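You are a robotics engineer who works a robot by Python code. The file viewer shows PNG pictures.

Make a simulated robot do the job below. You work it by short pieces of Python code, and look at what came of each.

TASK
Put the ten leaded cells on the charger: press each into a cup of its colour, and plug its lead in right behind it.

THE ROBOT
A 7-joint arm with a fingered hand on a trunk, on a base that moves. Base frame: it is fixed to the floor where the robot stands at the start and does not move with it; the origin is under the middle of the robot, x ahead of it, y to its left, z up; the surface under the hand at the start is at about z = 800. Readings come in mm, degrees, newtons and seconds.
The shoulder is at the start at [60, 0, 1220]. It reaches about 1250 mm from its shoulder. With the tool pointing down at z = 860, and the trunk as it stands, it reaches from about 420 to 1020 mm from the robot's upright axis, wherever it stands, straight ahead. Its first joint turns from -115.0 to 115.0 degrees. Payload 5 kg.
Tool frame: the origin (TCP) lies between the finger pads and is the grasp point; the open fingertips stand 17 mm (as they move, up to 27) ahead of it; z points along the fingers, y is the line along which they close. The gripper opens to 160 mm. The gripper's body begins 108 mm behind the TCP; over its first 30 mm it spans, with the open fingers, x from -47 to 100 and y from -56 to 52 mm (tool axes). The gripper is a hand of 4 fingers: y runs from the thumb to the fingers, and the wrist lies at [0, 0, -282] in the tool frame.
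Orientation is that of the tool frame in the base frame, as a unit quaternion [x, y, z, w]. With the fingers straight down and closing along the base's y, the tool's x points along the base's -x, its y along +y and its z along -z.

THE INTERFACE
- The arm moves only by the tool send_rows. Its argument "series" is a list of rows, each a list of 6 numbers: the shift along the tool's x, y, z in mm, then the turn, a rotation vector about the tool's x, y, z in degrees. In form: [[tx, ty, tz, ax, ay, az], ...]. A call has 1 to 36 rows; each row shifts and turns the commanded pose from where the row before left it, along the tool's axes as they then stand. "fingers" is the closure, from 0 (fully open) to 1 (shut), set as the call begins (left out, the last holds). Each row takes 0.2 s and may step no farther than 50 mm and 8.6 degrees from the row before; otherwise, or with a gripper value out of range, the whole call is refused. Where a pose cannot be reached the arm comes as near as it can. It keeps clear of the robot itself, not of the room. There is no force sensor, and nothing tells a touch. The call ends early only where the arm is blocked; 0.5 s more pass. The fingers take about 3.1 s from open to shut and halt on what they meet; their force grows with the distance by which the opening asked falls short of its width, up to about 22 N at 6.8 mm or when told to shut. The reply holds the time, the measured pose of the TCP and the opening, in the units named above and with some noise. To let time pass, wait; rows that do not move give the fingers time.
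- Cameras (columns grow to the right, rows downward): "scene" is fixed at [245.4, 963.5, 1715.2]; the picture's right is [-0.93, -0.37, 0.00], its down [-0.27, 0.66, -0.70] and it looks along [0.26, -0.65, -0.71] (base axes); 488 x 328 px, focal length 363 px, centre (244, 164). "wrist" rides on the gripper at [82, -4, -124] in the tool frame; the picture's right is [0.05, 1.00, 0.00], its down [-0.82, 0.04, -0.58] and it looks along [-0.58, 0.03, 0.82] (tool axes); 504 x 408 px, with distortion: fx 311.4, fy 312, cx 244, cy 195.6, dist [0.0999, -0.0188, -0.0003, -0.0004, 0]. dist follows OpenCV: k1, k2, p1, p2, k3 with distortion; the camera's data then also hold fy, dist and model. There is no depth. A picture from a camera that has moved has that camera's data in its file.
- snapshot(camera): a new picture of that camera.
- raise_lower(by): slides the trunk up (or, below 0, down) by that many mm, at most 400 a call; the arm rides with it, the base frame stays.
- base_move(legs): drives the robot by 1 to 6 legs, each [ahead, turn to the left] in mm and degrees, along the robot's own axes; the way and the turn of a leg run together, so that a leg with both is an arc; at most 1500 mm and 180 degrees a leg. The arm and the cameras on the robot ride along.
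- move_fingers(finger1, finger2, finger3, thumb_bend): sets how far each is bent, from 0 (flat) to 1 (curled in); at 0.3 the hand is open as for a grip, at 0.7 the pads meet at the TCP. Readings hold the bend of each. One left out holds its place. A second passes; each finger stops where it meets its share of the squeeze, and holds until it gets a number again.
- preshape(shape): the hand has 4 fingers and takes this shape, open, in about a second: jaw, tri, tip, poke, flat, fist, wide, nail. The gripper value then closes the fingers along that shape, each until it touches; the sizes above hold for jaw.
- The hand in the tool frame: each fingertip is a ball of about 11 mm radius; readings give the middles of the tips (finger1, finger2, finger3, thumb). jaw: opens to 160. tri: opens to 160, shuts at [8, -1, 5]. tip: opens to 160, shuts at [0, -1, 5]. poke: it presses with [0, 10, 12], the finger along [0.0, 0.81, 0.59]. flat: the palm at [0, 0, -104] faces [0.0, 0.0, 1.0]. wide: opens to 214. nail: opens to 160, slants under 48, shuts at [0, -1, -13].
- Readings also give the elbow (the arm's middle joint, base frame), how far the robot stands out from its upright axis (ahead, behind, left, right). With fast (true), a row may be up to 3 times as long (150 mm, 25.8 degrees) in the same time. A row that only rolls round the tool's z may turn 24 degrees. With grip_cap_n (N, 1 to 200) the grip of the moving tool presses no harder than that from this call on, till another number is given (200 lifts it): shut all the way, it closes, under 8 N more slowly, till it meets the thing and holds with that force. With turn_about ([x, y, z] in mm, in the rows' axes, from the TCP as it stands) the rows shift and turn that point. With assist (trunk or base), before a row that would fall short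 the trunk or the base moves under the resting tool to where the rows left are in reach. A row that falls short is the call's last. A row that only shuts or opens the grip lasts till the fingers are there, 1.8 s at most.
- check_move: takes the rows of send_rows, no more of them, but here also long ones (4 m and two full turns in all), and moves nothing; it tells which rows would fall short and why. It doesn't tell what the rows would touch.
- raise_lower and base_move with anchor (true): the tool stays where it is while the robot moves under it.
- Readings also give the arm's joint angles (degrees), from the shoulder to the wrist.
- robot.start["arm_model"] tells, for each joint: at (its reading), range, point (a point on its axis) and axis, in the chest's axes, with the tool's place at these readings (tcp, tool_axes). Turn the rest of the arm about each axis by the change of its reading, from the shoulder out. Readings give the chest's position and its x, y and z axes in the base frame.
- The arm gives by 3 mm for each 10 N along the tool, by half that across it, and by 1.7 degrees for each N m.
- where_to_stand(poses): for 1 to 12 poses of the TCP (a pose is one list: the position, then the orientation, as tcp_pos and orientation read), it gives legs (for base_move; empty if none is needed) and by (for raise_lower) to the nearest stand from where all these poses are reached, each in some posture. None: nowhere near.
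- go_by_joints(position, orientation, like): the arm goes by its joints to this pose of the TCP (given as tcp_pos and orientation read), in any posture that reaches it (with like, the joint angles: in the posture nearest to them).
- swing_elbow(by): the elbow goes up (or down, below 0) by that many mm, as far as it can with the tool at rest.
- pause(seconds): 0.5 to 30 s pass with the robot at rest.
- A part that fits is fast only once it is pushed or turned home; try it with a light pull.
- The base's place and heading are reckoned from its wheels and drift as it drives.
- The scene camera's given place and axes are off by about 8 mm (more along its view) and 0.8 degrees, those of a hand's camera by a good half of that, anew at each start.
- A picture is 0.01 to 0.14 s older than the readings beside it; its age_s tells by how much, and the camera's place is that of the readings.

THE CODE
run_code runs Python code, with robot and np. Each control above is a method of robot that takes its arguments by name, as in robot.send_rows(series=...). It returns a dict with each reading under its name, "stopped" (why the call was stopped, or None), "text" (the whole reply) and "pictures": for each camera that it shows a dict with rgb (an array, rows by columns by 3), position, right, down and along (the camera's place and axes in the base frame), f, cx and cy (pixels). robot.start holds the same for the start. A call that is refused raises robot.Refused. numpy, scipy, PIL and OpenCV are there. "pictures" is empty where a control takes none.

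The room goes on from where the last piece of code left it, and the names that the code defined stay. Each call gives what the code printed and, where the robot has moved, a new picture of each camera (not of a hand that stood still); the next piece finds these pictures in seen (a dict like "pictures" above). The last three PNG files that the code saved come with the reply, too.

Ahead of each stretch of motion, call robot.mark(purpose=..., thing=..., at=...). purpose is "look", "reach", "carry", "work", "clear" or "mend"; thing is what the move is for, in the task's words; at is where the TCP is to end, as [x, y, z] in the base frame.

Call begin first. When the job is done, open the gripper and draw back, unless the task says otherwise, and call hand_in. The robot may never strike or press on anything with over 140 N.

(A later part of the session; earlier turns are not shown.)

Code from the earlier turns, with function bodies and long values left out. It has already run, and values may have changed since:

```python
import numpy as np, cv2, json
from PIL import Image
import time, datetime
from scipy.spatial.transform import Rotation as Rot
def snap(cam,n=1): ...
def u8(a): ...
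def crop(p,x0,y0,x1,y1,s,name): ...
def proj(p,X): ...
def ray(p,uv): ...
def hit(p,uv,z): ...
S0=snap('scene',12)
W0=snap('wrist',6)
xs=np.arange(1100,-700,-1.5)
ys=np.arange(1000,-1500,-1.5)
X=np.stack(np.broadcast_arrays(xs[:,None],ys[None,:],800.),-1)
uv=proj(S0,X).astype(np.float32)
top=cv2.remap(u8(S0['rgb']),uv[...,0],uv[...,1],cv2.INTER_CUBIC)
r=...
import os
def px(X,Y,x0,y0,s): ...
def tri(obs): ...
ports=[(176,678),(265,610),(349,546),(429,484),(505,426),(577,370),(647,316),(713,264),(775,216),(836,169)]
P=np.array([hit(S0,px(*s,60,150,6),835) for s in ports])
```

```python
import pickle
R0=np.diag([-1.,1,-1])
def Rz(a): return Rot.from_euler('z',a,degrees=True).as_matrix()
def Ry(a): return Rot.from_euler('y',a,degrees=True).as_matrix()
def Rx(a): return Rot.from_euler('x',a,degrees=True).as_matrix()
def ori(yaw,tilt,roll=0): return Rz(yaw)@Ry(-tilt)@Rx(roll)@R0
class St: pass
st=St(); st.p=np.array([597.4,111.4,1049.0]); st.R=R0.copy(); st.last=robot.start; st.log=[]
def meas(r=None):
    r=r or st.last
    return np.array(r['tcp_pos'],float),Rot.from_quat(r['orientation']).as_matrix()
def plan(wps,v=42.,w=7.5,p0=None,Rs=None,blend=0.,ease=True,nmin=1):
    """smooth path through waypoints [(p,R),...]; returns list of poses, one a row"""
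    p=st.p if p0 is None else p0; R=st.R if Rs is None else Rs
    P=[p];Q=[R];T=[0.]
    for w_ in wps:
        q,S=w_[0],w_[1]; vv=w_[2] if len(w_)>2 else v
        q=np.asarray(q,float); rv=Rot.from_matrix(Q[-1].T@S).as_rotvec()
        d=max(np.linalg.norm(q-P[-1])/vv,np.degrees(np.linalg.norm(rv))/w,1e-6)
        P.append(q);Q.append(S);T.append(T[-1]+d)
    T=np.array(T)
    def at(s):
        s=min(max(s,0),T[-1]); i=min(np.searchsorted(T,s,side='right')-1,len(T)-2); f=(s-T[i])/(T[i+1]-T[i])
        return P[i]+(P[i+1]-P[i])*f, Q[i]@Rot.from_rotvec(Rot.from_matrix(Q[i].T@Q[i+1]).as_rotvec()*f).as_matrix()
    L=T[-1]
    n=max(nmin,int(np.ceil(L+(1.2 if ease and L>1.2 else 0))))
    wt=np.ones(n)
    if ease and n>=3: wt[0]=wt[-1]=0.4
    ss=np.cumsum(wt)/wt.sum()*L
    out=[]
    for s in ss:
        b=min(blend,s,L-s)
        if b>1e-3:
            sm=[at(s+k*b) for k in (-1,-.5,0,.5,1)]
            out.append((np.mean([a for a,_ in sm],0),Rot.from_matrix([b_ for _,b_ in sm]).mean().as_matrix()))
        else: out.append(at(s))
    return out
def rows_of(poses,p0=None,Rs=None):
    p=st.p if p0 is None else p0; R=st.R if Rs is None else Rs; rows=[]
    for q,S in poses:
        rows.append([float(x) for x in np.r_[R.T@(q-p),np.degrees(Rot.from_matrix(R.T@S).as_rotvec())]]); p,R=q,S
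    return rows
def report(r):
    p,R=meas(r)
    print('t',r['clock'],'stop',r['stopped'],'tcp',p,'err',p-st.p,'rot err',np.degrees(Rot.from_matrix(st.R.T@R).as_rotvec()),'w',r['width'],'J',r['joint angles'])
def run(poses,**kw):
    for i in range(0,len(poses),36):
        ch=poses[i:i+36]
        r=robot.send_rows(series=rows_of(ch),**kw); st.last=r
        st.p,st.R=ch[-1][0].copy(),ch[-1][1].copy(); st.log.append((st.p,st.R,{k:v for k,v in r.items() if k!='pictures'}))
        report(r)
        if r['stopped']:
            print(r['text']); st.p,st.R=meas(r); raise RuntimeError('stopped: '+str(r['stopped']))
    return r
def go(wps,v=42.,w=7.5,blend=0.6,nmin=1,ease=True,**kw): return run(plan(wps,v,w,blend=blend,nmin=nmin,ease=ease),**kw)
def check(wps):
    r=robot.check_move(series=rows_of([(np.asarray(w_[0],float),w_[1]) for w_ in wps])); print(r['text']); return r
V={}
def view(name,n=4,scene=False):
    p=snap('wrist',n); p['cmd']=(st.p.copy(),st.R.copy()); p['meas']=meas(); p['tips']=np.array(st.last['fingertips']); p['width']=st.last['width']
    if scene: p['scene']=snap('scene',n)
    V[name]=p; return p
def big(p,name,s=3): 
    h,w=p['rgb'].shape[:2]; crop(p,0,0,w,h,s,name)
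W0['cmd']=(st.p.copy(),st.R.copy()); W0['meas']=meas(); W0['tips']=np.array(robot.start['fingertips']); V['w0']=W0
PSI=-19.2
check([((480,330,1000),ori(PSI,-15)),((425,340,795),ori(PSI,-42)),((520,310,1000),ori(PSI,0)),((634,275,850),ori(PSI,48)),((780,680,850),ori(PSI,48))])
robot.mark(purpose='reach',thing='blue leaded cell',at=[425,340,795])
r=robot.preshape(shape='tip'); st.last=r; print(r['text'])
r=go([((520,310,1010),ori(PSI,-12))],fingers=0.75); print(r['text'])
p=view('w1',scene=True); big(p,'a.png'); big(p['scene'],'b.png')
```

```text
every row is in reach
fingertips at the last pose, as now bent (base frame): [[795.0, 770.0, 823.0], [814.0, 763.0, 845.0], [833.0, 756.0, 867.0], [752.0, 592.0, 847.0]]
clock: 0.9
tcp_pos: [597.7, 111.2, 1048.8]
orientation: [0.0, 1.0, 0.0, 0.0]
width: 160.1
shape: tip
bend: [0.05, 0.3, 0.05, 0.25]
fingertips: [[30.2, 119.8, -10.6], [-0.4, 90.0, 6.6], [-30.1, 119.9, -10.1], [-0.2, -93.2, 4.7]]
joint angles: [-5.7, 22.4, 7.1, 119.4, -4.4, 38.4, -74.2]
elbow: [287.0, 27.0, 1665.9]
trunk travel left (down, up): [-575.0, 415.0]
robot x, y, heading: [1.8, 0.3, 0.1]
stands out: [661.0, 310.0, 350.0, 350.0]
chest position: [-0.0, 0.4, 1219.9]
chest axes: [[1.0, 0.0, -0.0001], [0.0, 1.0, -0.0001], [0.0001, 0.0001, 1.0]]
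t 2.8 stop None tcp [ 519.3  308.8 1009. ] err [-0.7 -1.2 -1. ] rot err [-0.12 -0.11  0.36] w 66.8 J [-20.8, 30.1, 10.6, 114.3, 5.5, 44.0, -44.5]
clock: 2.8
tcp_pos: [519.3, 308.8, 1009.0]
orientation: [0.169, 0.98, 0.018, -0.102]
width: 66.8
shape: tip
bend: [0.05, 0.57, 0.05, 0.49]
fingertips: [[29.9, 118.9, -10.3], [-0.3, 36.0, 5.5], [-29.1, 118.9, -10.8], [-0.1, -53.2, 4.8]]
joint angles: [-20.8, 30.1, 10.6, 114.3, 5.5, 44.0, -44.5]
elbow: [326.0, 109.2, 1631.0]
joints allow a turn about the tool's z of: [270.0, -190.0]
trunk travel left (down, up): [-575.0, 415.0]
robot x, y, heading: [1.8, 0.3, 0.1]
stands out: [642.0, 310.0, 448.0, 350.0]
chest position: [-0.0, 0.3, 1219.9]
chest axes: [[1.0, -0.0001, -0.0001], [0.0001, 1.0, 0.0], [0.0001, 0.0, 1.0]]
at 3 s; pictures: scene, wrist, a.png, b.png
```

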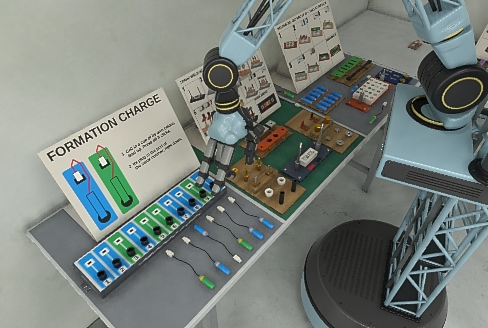

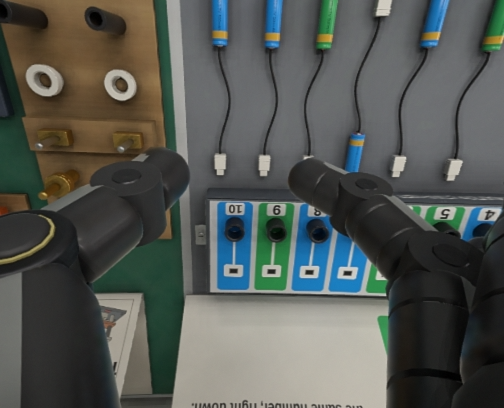

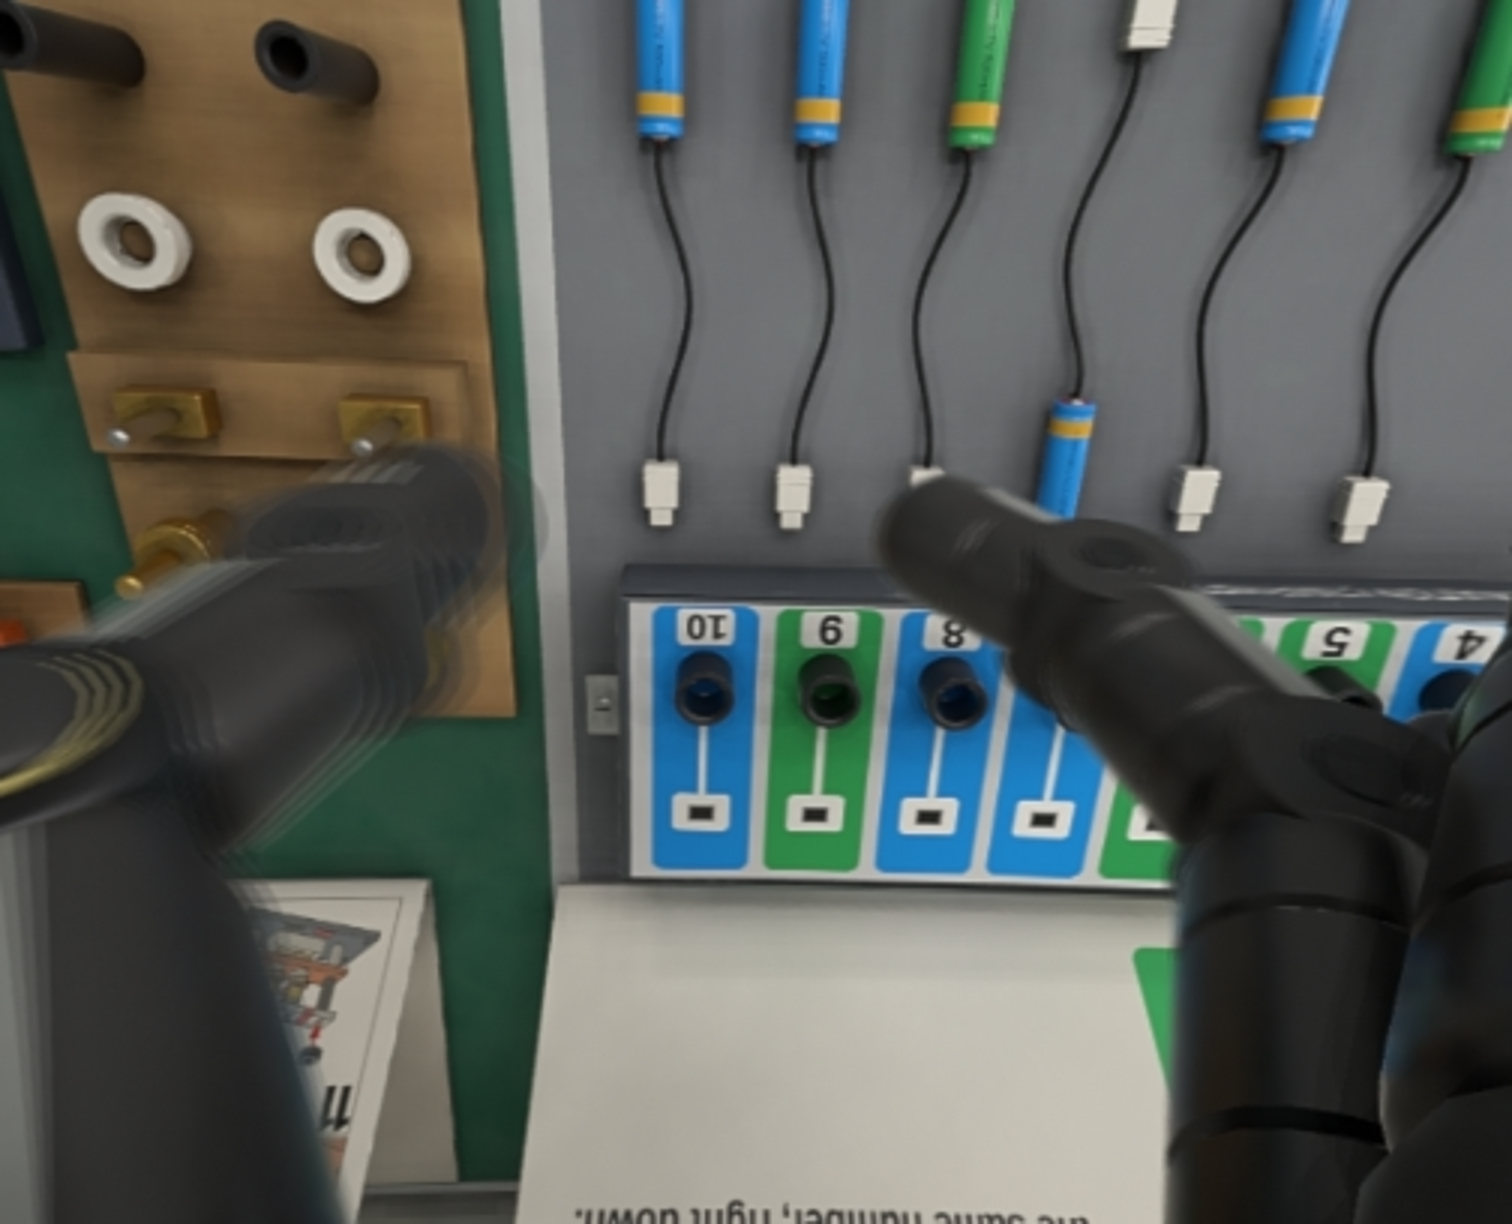

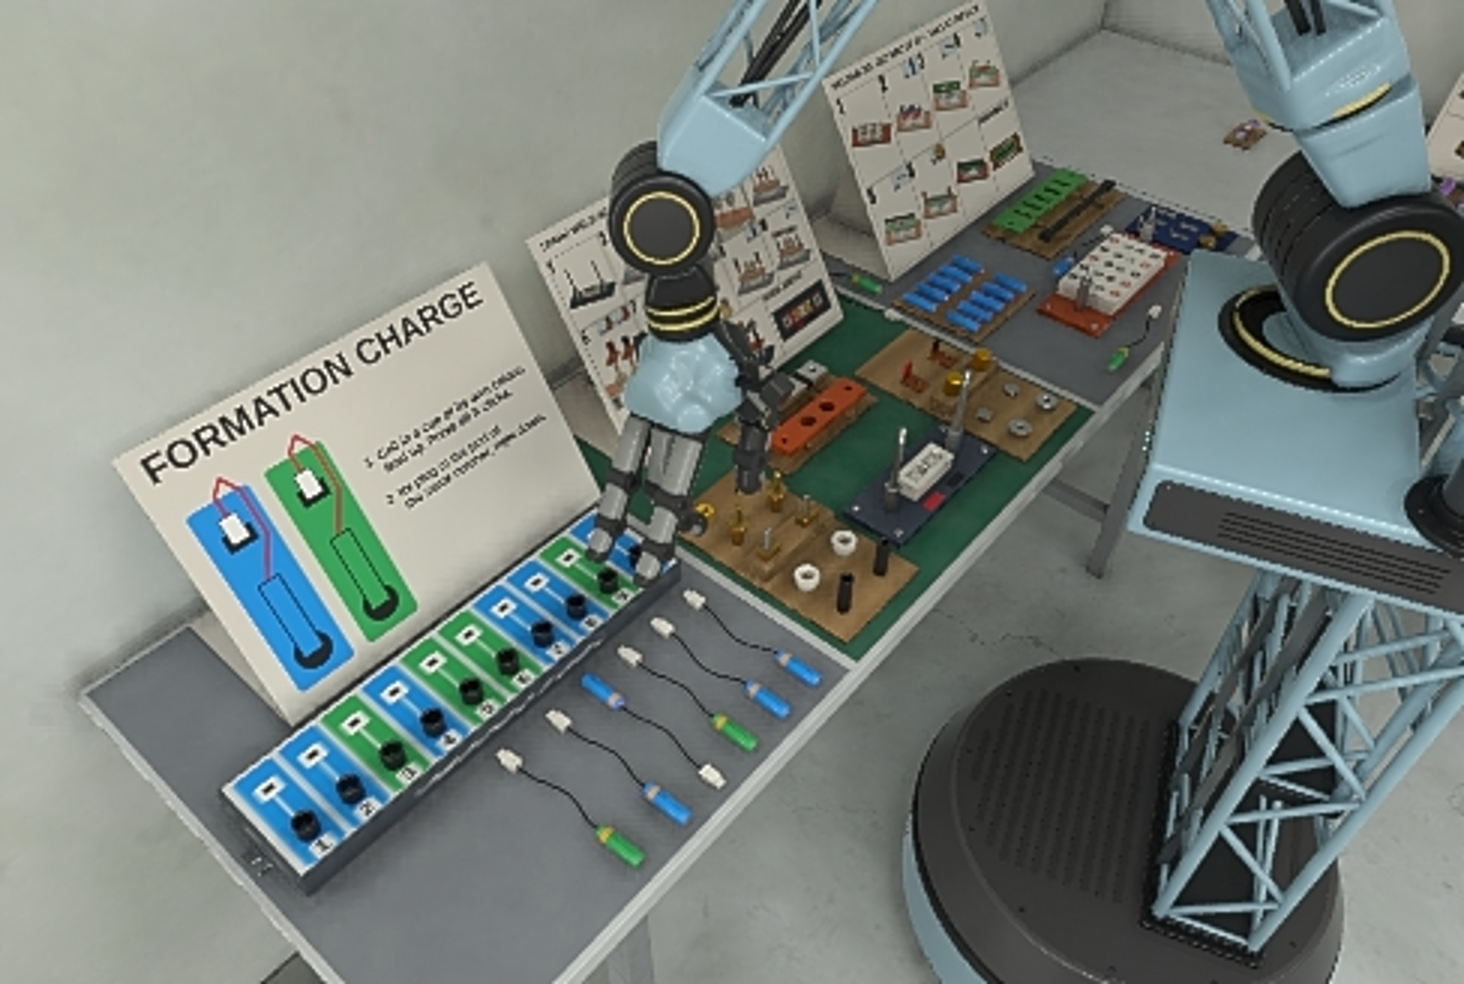

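```python
p=view('w1',n=6,scene=True); print(p['position'],p['along'])
crop(p,190,0,380,200,7,'a.png'); crop(p,190,170,390,310,7,'b.png'); crop(p['scene'],170,90,290,210,9,'c.png')
```

```text
[ 466.4  320.3 1147.1] [ 0.38 -0.1  -0.92]
at 3 s; pictures: a.png, b.png, c.png
```

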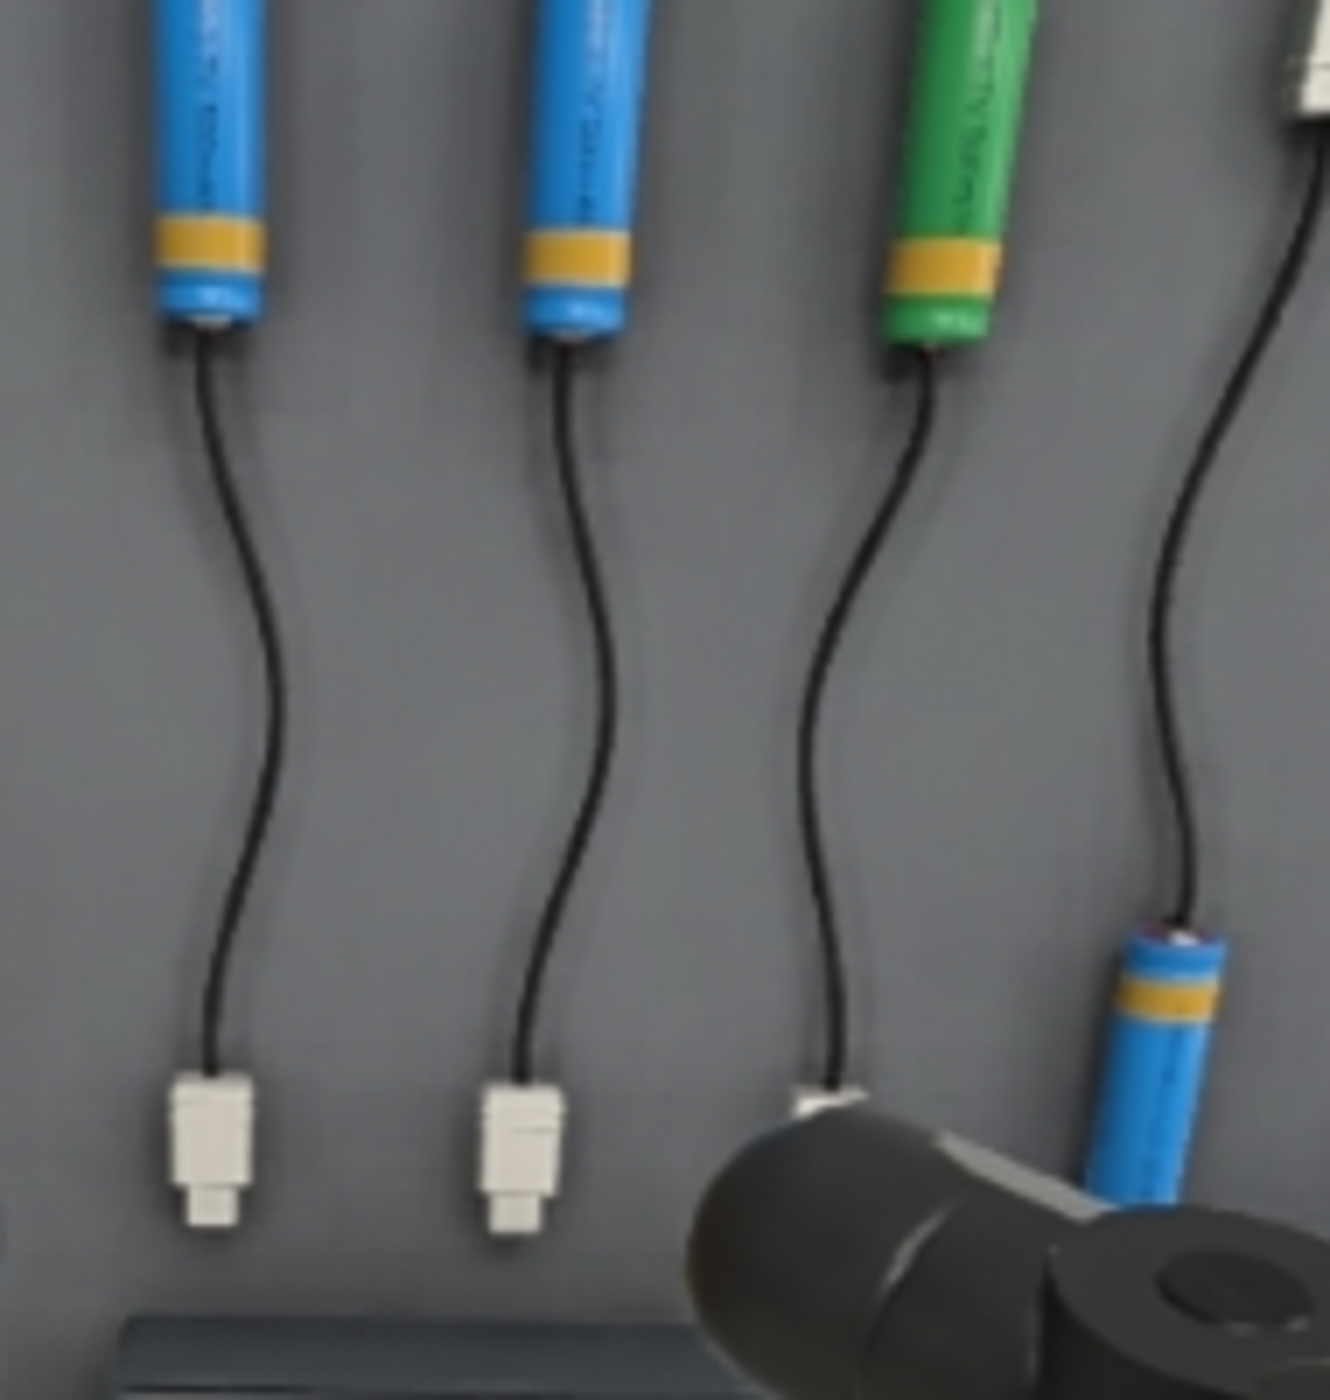

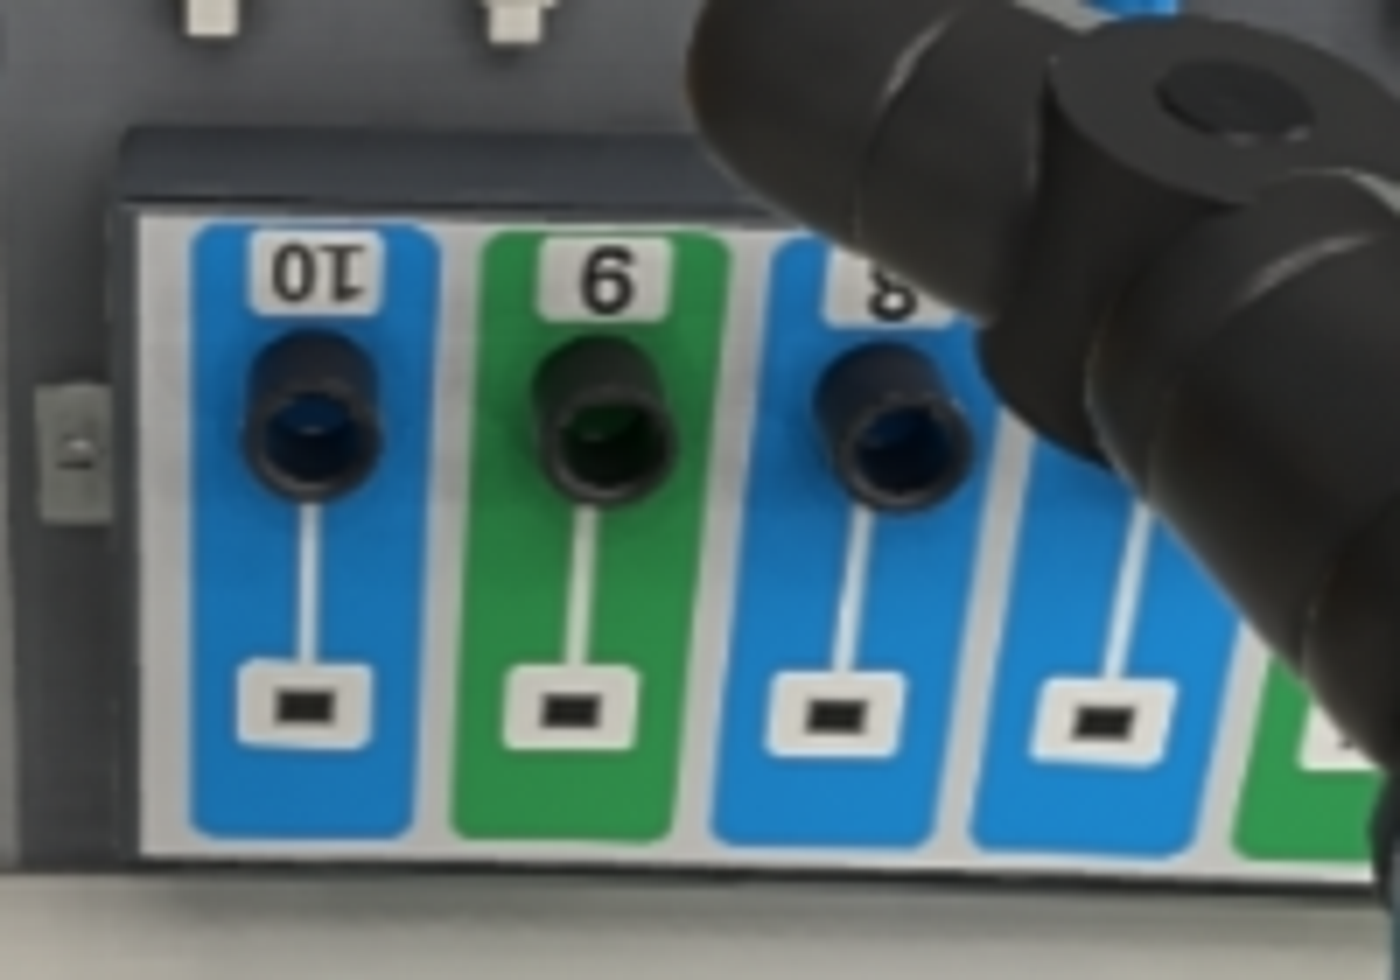

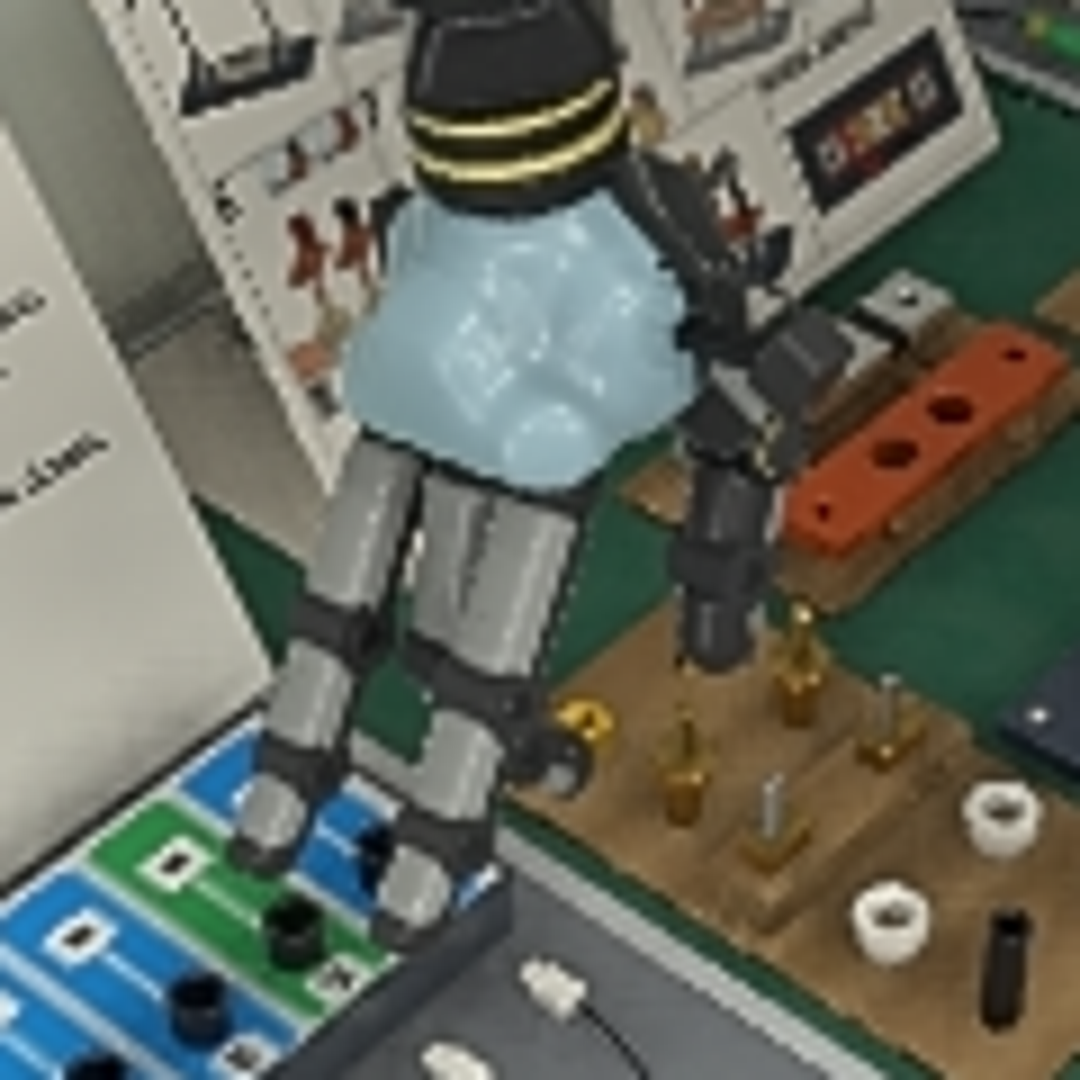

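```python
from scipy.optimize import least_squares
# nominal wrist camera in tool frame
pm,Rm=V['w1']['meas']; p=V['w1']
print(Rm.T@(p['position']-pm),Rm.T@np.stack([p['right'],p['down'],p['along']],1))
pm,Rm=np.array(robot.start['tcp_pos']),Rot.from_quat(robot.start['orientation']).as_matrix(); p=W0
CP0=np.array([82.4,-6,-124.2])
def tool_from_pic(p):  # camera-in-tool from a picture's data
    pm,Rm=p['meas']; return Rm.T@(p['position']-pm),Rm.T@np.stack([p['right'],p['down'],p['along']],1)
for k in V: print(k,*tool_from_pic(V[k]))
```

```text
[  81.     -6.78 -124.08] [[ 0.05 -0.82 -0.58]
 [ 1.    0.04  0.03]
 [-0.   -0.58  0.82]]
w0 [  82.6    -7.25 -124.19] [[ 0.05 -0.82 -0.58]
 [ 1.    0.04  0.03]
 [ 0.   -0.58  0.82]]
w1 [  81.     -6.78 -124.08] [[ 0.05 -0.82 -0.58]
 [ 1.    0.04  0.03]
 [-0.   -0.58  0.82]]
at 3 s; pictures: none, as the robot has not moved
```

```python
def Rc(p): 
    M=np.stack([p['right'],p['down'],p['along']],1); U,_,Vt=np.linalg.svd(M); return U@Vt
def corr(p,c):
    M=Rc(p); M2=M@Rot.from_rotvec(np.radians(c[3:6])).as_matrix(); q=dict(p)
    q['position']=p['position']+M@c[:3]; q['right'],q['down'],q['along']=M2.T; return q
MP=np.array([82.6,-7.2,-124.2]); MR=R0.T@Rc(W0)
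def toolpose(p):
    R=Rc(p)@MR.T; return p['position']-R@MP,R
tp,tR=toolpose(V['w1']); print(tp-st.p,np.degrees(Rot.from_matrix(st.R.T@tR).as_rotvec()))
OBS=[] # (view,name,uv)
def add(vw,x0,y0,s,**pts):
    for n,uv in pts.items(): OBS.append((vw,n,px(*uv,x0,y0,s)))
add('w0',300,0,6,port10=(322,930),port9=(517,1001),cup10=(561,672),cF=(497,418),cB=(120,1015),noseA=(562,283),noseB=(800,385),noseC=(1026,487),screw=(188,657))
add('w1',190,170,7,port10=(305,707),port9=(570,711),port8=(836,717),port7=(1104,722),cup10=(313,445),cup9=(609,450),cup8=(903,456),cF=(138,213),cB=(140,855),noseA=(212,37),noseB=(514,44),screw=(77,450))
add('w1',190,0,7,bandA=(211,243),bandB=(578,258),bandC=(944,267),bandD=(1168,1000))
add('S',60,150,6,port10=(836,169),port9=(775,216),port8=(713,264),port7=(647,316),cF=(993,222),cB=(836,116),cup10=(917,203),cup9=(856,252),cup8=(792,302))
add('w0',0,0,3,sign=(840,505)); add('w1',0,0,3,sign=(557,885)); add('S',0,0,3,sign=(600,497))
V['S']=S0
def bundle(extra=None,verbose=True):
    names=sorted({n for _,n,_ in OBS if sum(1 for o in OBS if o[1]==n)>1})
    X0=[tri([(V[v],uv) for v,m,uv in OBS if m==n])[0] for n in names]
    def res(x,det=False):
        cw,cs=x[:6],x[6:12]; X=dict(zip(names,x[12:].reshape(-1,3)))
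        cams={v:corr(V[v],cs if v=='S' else cw) for v in {o[0] for o in OBS}}
        r=[(proj(cams[v],X[n])-uv)/0.3 for v,n,uv in OBS if n in X]
        if det: return [(v,n,np.round(q*0.3,2)) for (v,n,uv),q in zip([o for o in OBS if o[1] in X],r)]
        r+= [cw[:3]/4,cw[3:]/0.45,cs[:3]/8,cs[3:]/0.8]
        deck=[X[n][2] for n in names if n.startswith('port') or n in('cF','cB')]
        r.append((np.array(deck)-np.mean(deck))/0.2)
        if extra: r+=extra(cw,cs,X)
        return np.concatenate(r)
    s=least_squares(res,np.r_[np.zeros(12),np.ravel(X0)],loss='soft_l1',f_scale=2)
    cov=np.linalg.inv(s.jac.T@s.jac); sd=np.sqrt(np.diag(cov))
    X=dict(zip(names,s.x[12:].reshape(-1,3)))
    if verbose:
        print('cw',s.x[:6],sd[:6]);print('cs',s.x[6:12],sd[6:12])
        for i,n in enumerate(names): print(n,X[n],sd[12+3*i:15+3*i])
        print([(v,n,q) for v,n,q in res(s.x,True) if np.abs(q).max()>0.5])
    return s.x[:6],s.x[6:12],X
CW,CS,XP=bundle()
# fingertip overlay
p=corr(V['w1'],CW); tp,tR=toolpose(V['w1'])
im=cv2.resize(u8(p['rgb']),None,fx=4,fy=4,interpolation=cv2.INTER_CUBIC)
def draw_ball(im,p,C,r,s,x0=0,y0=0,col=(255,0,0)):
    d=C-p['position'];D=np.linalg.norm(d);d/=D;a=np.cross(d,[0.3,0.5,1]);a/=np.linalg.norm(a);b=np.cross(d,a)
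    t=np.linspace(0,2*np.pi,60)[:,None]; P=C-d*r*r/D+(np.cos(t)*a+np.sin(t)*b)*r*np.sqrt(1-r*r/D/D)
    uv=(proj(p,P)-[x0,y0]+.5)*s-.5
    cv2.polylines(im,[np.round(uv*16).astype(np.int32)],True,col,1,cv2.LINE_AA,4)
for c in ([0,31,6],[0,-33,4]): draw_ball(im,p,tp+tR@np.array(c),11,4)
Image.fromarray(im[500:1100,300:1700]).save('a.png')
```

```text
[ 0.98 -0.66 -1.47] [-0.3  -0.06  0.17]
cw [-0.28  0.82  1.97 -0.07  0.56  0.4 ] [3.33 3.19 3.57 0.29 0.27 0.3 ]
cs [-2.33 -5.81  0.92  0.72  0.33 -0.28] [6.48 6.82 6.07 0.34 0.33 0.39]
cB [709.42 210.95 835.13] [2.73 2.95 4.99]
cF [592.62 250.78 835.08] [2.89 3.17 4.98]
cup10 [629.44 267.5  852.94] [2.69 2.99 4.87]
cup8 [658.93 354.01 853.11] [2.63 2.73 5.01]
cup9 [644.43 310.91 853.03] [2.74 2.85 5.14]
noseA [577.12 266.6  807.84] [3.02 3.24 5.04]
noseB [592.46 313.56 808.52] [2.87 3.08 5.14]
port10 [688.71 247.6  835.05] [2.62 2.91 4.99]
port7 [732.54 378.42 835.08] [2.15 2.58 4.99]
port8 [718.14 334.59 835.09] [2.29 2.65 4.99]
port9 [703.39 290.94 835.03] [2.46 2.8  5.  ]
screw [645.37 218.31 804.07] [2.9  3.16 5.16]
sign [728.93 166.94 803.22] [2.84 3.09 5.36]
[]
at 3 s; pictures: a.png
```

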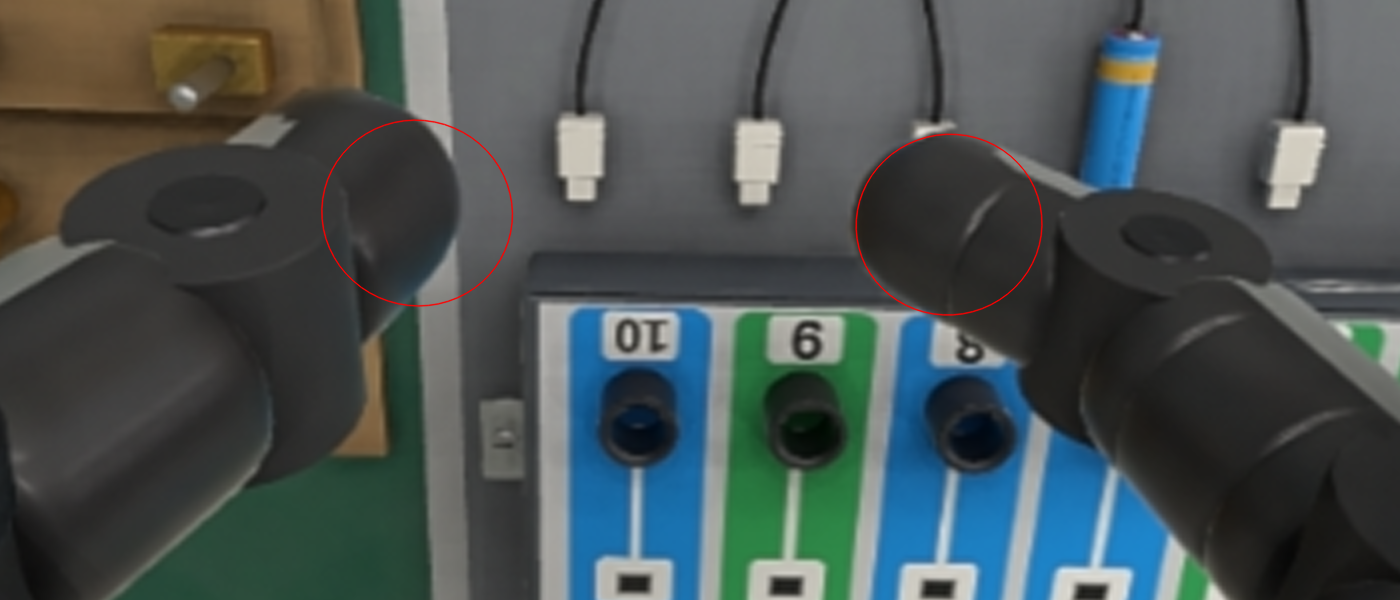

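```python
def toolcam(p,c=None):
    c=CW if c is None else c
    q=dict(p); q['position']=MP.copy(); q['right'],q['down'],q['along']=MR.T; return corr(q,c)
def hitx(q,uv,x):
    d=ray(q,uv); return q['position']+d*(x-q['position'][0])/d[0]
q=toolcam(V['w1'])
print('f dist',hitx(q,px(300+1165,500+238,0,0,4),13),'t dist',hitx(q,px(300+207,500+205,0,0,4),15))
print('f mid',hitx(q,np.array([456,253.]),14),'t mid',hitx(q,np.array([8,240.]),16))
p=corr(V['w1'],CW)
def uvz(X):
    X=np.asarray(X)-np.r_[XP['cup10'][:2],0]; return X@Rz(PSI)
for n,uv,z in [('bandA',px(211,243,190,0,7),816),('bandB',px(578,258,190,0,7),816),('tube base',np.array([115,27.]),808),('tube top',np.array([95,18.]),843),('ring',np.array([120,85.]),820),('pin',np.array([121,147.]),840),('tray',np.array([161,100.]),806),('plugA back',px(211,1075,190,0,7),811),('plugA sh',px(211,1186,190,0,7),811),('plugA l',px(170,1130,190,0,7),811),('plugA r',px(253,1130,190,0,7),811),('top A',px(211,322,190,0,7),811),('cell l',px(157,243,190,0,7),809),('cell r',px(266,243,190,0,7),809)]:
    X=hit(p,uv,z); print(n,X,uvz(X))
for n in XP: print(n,uvz(XP[n]))
ps=corr(S0,CS)
print('tube',tri([(p,np.array([95,18.])),(ps,px(1333,255,60,150,6))]))
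print('tube2',tri([(p,np.array([2,12.])),(ps,px(1407,182,60,150,6))]))
print('A',hit(ps,px(1200,410,60,150,6),809),hit(ps,px(1278,462,60,150,6),809))
big(V['w1'],'a.png')
```

```text
f dist [ 13.    46.79 -15.86] t dist [ 15.   -48.08 -19.72]
f mid [ 14.    60.33 -54.24] t mid [ 16.   -68.14 -56.46]
bandA [444.96 311.42 816.  ] [-188.66  -19.19  816.  ]
bandB [460.45 357.45 816.  ] [-189.17   29.37  816.  ]
tube base [413.21 220.64 808.  ] [-188.79 -115.37  808.  ]
tube top [409.22 218.6  843.  ] [-191.88 -118.61  843.  ]
ring [459.32 206.42 820.  ] [-140.56 -113.63  820.  ]
pin [511.37 188.88 840.  ] [ -85.65 -113.08  840.  ]
tray [483.01 234.52 806.  ] [-127.44  -79.31  806.  ]
plugA back [552.03 274.94 811.  ] [-75.55 -18.43 811.  ]
plugA sh [569.36 269.13 811.  ] [-57.27 -18.22 811.  ]
plugA l [558.63 265.88 811.  ] [-66.34 -24.82 811.  ]
plugA r [562.47 278.47 811.  ] [-66.85 -11.67 811.  ]
top A [453.3  308.34 811.  ] [-179.77  -19.36  811.  ]
cell l [442.46 304.29 809.  ] [-188.68  -26.75  809.  ]
cell r [446.55 318.35 809.  ] [-189.44  -12.13  809.  ]
cB [ 94.14 -27.11 835.13]
cF [-29.27 -27.91 835.08]
cup10 [  0.     0.   852.94]
cup8 [ -0.6   91.4  853.11]
cup9 [ -0.12  45.92 853.03]
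noseA [-49.12 -18.06 807.84]
noseB [-50.07  31.34 808.52]
port10 [ 62.52   0.7  835.05]
port7 [ 60.89 138.65 835.08]
port8 [ 61.7   92.53 835.09]
port9 [ 62.13  46.45 835.03]
screw [ 31.22 -41.22 804.07]
sign [127.03 -62.25 803.22]
tube (array([411.36, 222.81, 857.06]), [array([-1. , -0.7]), array([-0.2,  0.1])])
tube2 (array([390.56, 158.04, 855.79]), [array([-2.5, -1.1]), array([-0.3,  0.3])])
A [451.47 307.77 809.  ] [403.77 323.4  809.  ]
at 3 s; pictures: a.png
```

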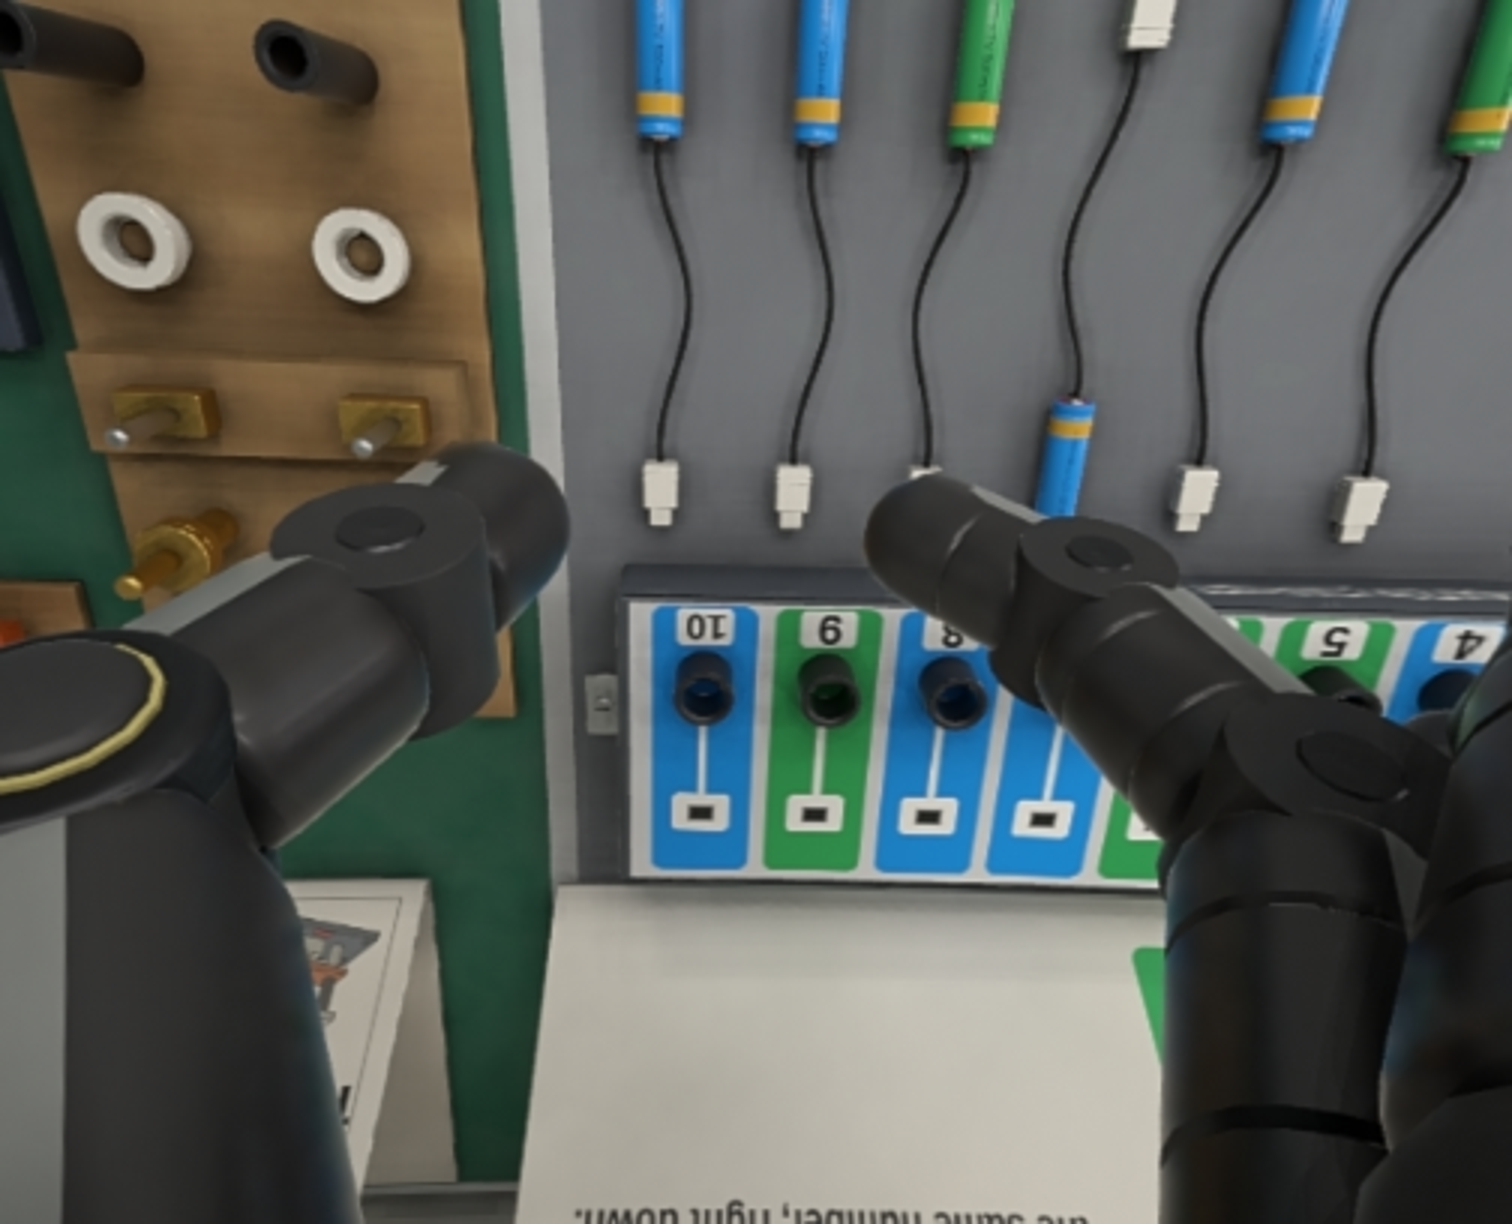

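```python
Rg=ori(-18.3,-26)
G=np.array([442.8,311.7,815.])
tcpG=G-Rg@np.array([0,0,5.])
robot.mark(purpose='reach',thing='blue leaded cell',at=list(map(float,tcpG)))
r=go([(tcpG+[8,-2.5,50],Rg)],fingers=0.82); print(r['fingertips'],r['bend'])
p=view('w2',n=5); big(p,'a.png')
tp,tR=toolpose(p); print(tp-st.p,np.degrees(Rot.from_matrix(st.R.T@tR).as_rotvec()))
```

```text
t 5.4 stop None tcp [453.1 308.7 870. ] err [0.22 0.19 0.51] rot err [-0.03 -0.01 -0.  ] w 28.9 J [-15.0, 46.2, 15.5, 115.6, 11.8, 38.3, -54.6]
[[29.9, 123.7, -14.4], [-0.1, 24.0, 6.0], [-29.6, 123.8, -14.6], [0.1, -25.3, 4.3]] [0.02, 0.63, 0.02, 0.63]
[ 2.8   0.61 -1.4 ] [-0.24  0.   -0.15]
at 5 s; pictures: scene, wrist, a.png
```

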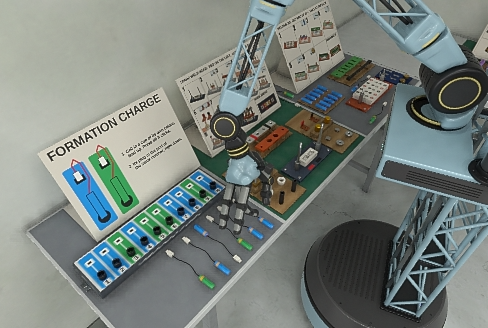

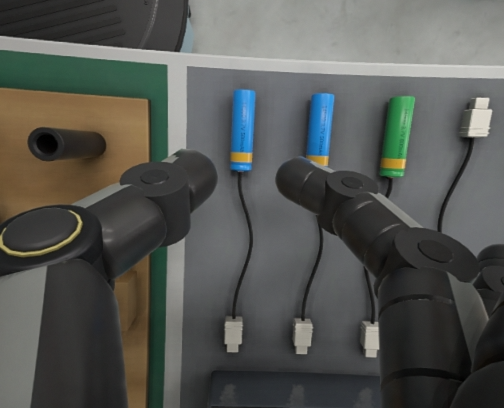

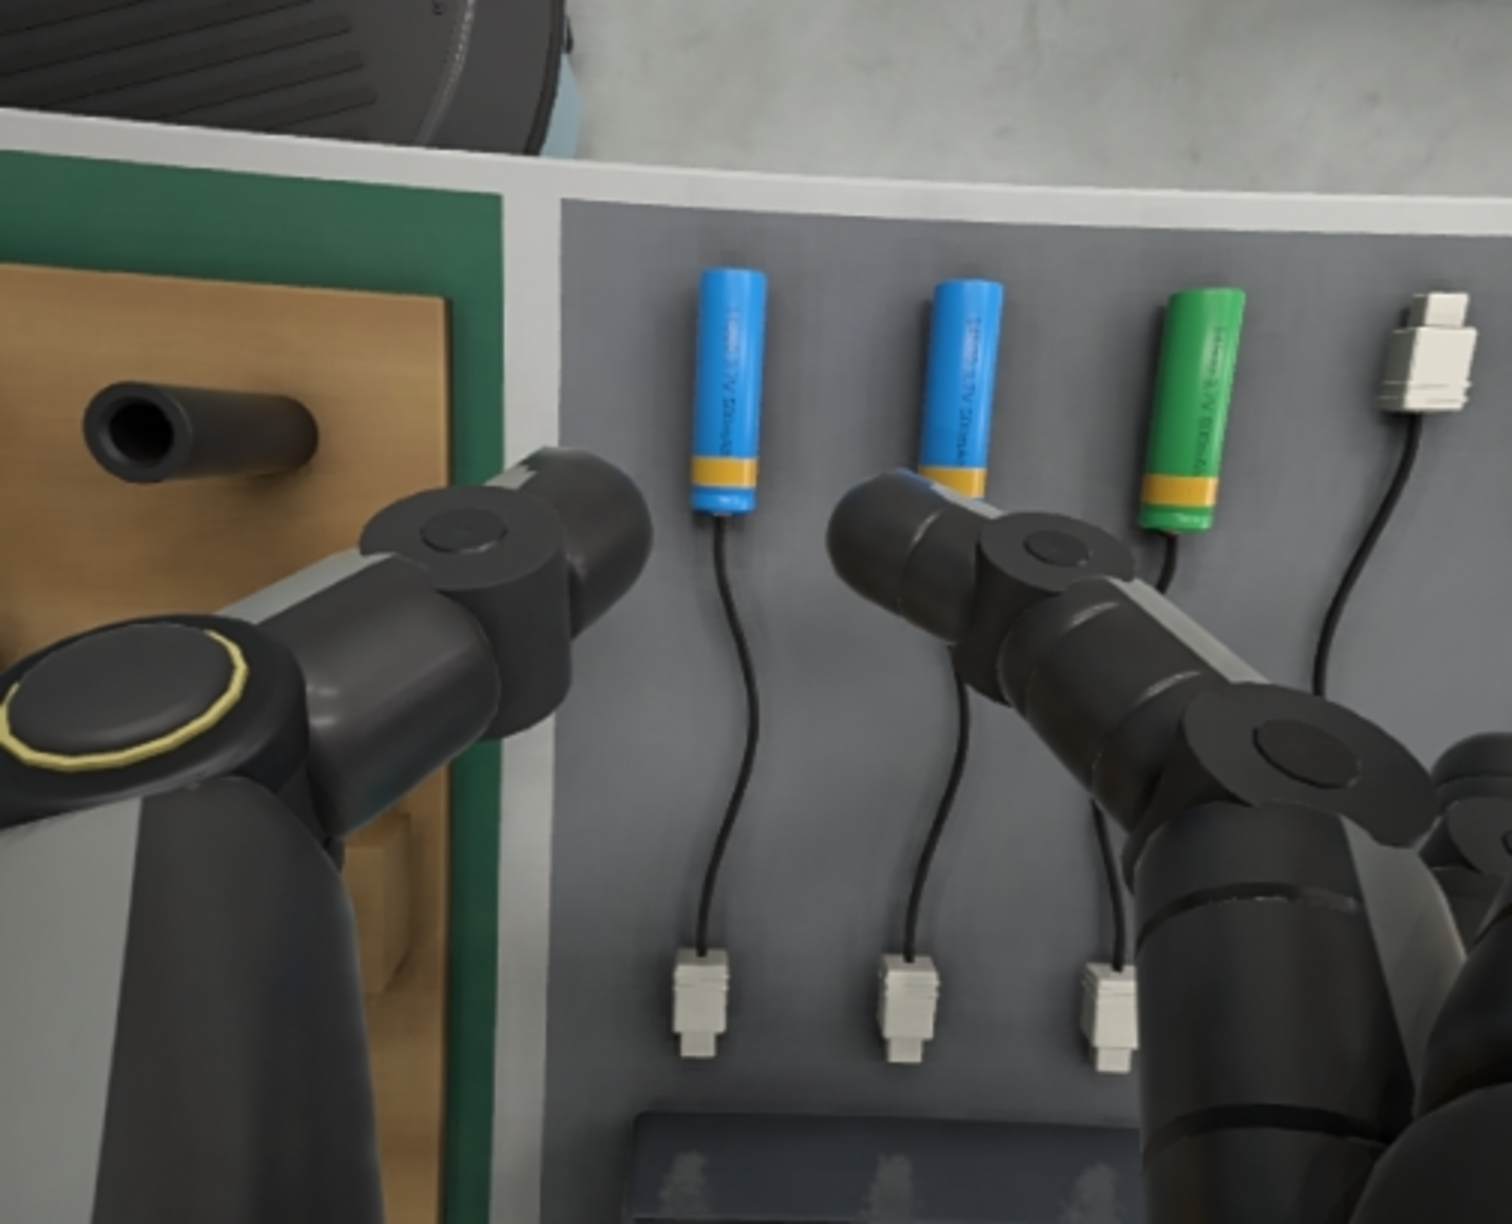

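```python
np.set_printoptions(precision=3)
for k in ('w0','w1','w2'):
    p=V[k]; a,b=tool_from_pic(p); pc,Rcm=p['cmd']
    print(k,a,np.degrees(Rot.from_matrix(MR.T@b).as_rotvec()),'| cmd',Rcm.T@(p['position']-pc),np.degrees(Rot.from_matrix(MR.T@Rcm.T@Rc(p)).as_rotvec()), p['position']-pc-Rcm@np.array([82,-4,-124]))
print(seen['wrist']['position'],V['w2']['position'],[robot.snapshot(camera='wrist')['pictures']['wrist']['position'] for _ in range(2)])
print(st.last['text'])
np.set_printoptions(precision=2)
p=V['w2']; crop(p,180,70,420,220,6,'a.png'); crop(p,190,300,400,400,7,'b.png'); crop(p,440,85,504,150,12,'c.png')
```

```text
w0 [  82.6     -7.248 -124.186] [-0.006  0.093  0.066] | cmd [  82.3   -7.2 -123.9] [0. 0. 0.] [-0.3 -3.2 -0.1]
w1 [  81.002   -6.776 -124.076] [ 0.038  0.253 -0.046] | cmd [  81.33    -7.9   -122.876] [-0.076  0.143  0.312] [-0.885 -3.822 -1.239]
w2 [  79.647   -6.665 -123.488] [-0.004  0.26   0.   ] | cmd [  79.75    -6.479 -123.995] [-0.012  0.283  0.016] [ 1.14  -2.988 -0.991]
[ 434.4  307.8 1015.9] [ 434.4  307.8 1015.9] [array([ 434.4,  307.8, 1015.9]), array([ 434.4,  307.8, 1015.9])]
clock: 5.4
tcp_pos: [453.1, 308.7, 870.0]
orientation: [0.155, 0.962, 0.036, -0.222]
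width: 28.9
shape: tip
bend: [0.02, 0.63, 0.02, 0.63]
fingertips: [[29.9, 123.7, -14.4], [-0.1, 24.0, 6.0], [-29.6, 123.8, -14.6], [0.1, -25.3, 4.3]]
joint angles: [-15.0, 46.2, 15.5, 115.6, 11.8, 38.3, -54.6]
elbow: [431.0, 114.2, 1535.7]
joints allow a turn about the tool's z of: [270.0, -180.0]
trunk travel left (down, up): [-575.0, 415.0]
robot x, y, heading: [1.8, 0.3, 0.1]
stands out: [631.0, 310.0, 450.0, 350.0]
chest position: [0.1, 0.5, 1219.7]
chest axes: [[1.0, 0.0, -0.0001], [0.0, 1.0, -0.0001], [0.0001, 0.0001, 1.0]]
at 5 s; pictures: a.png, b.png, c.png
```

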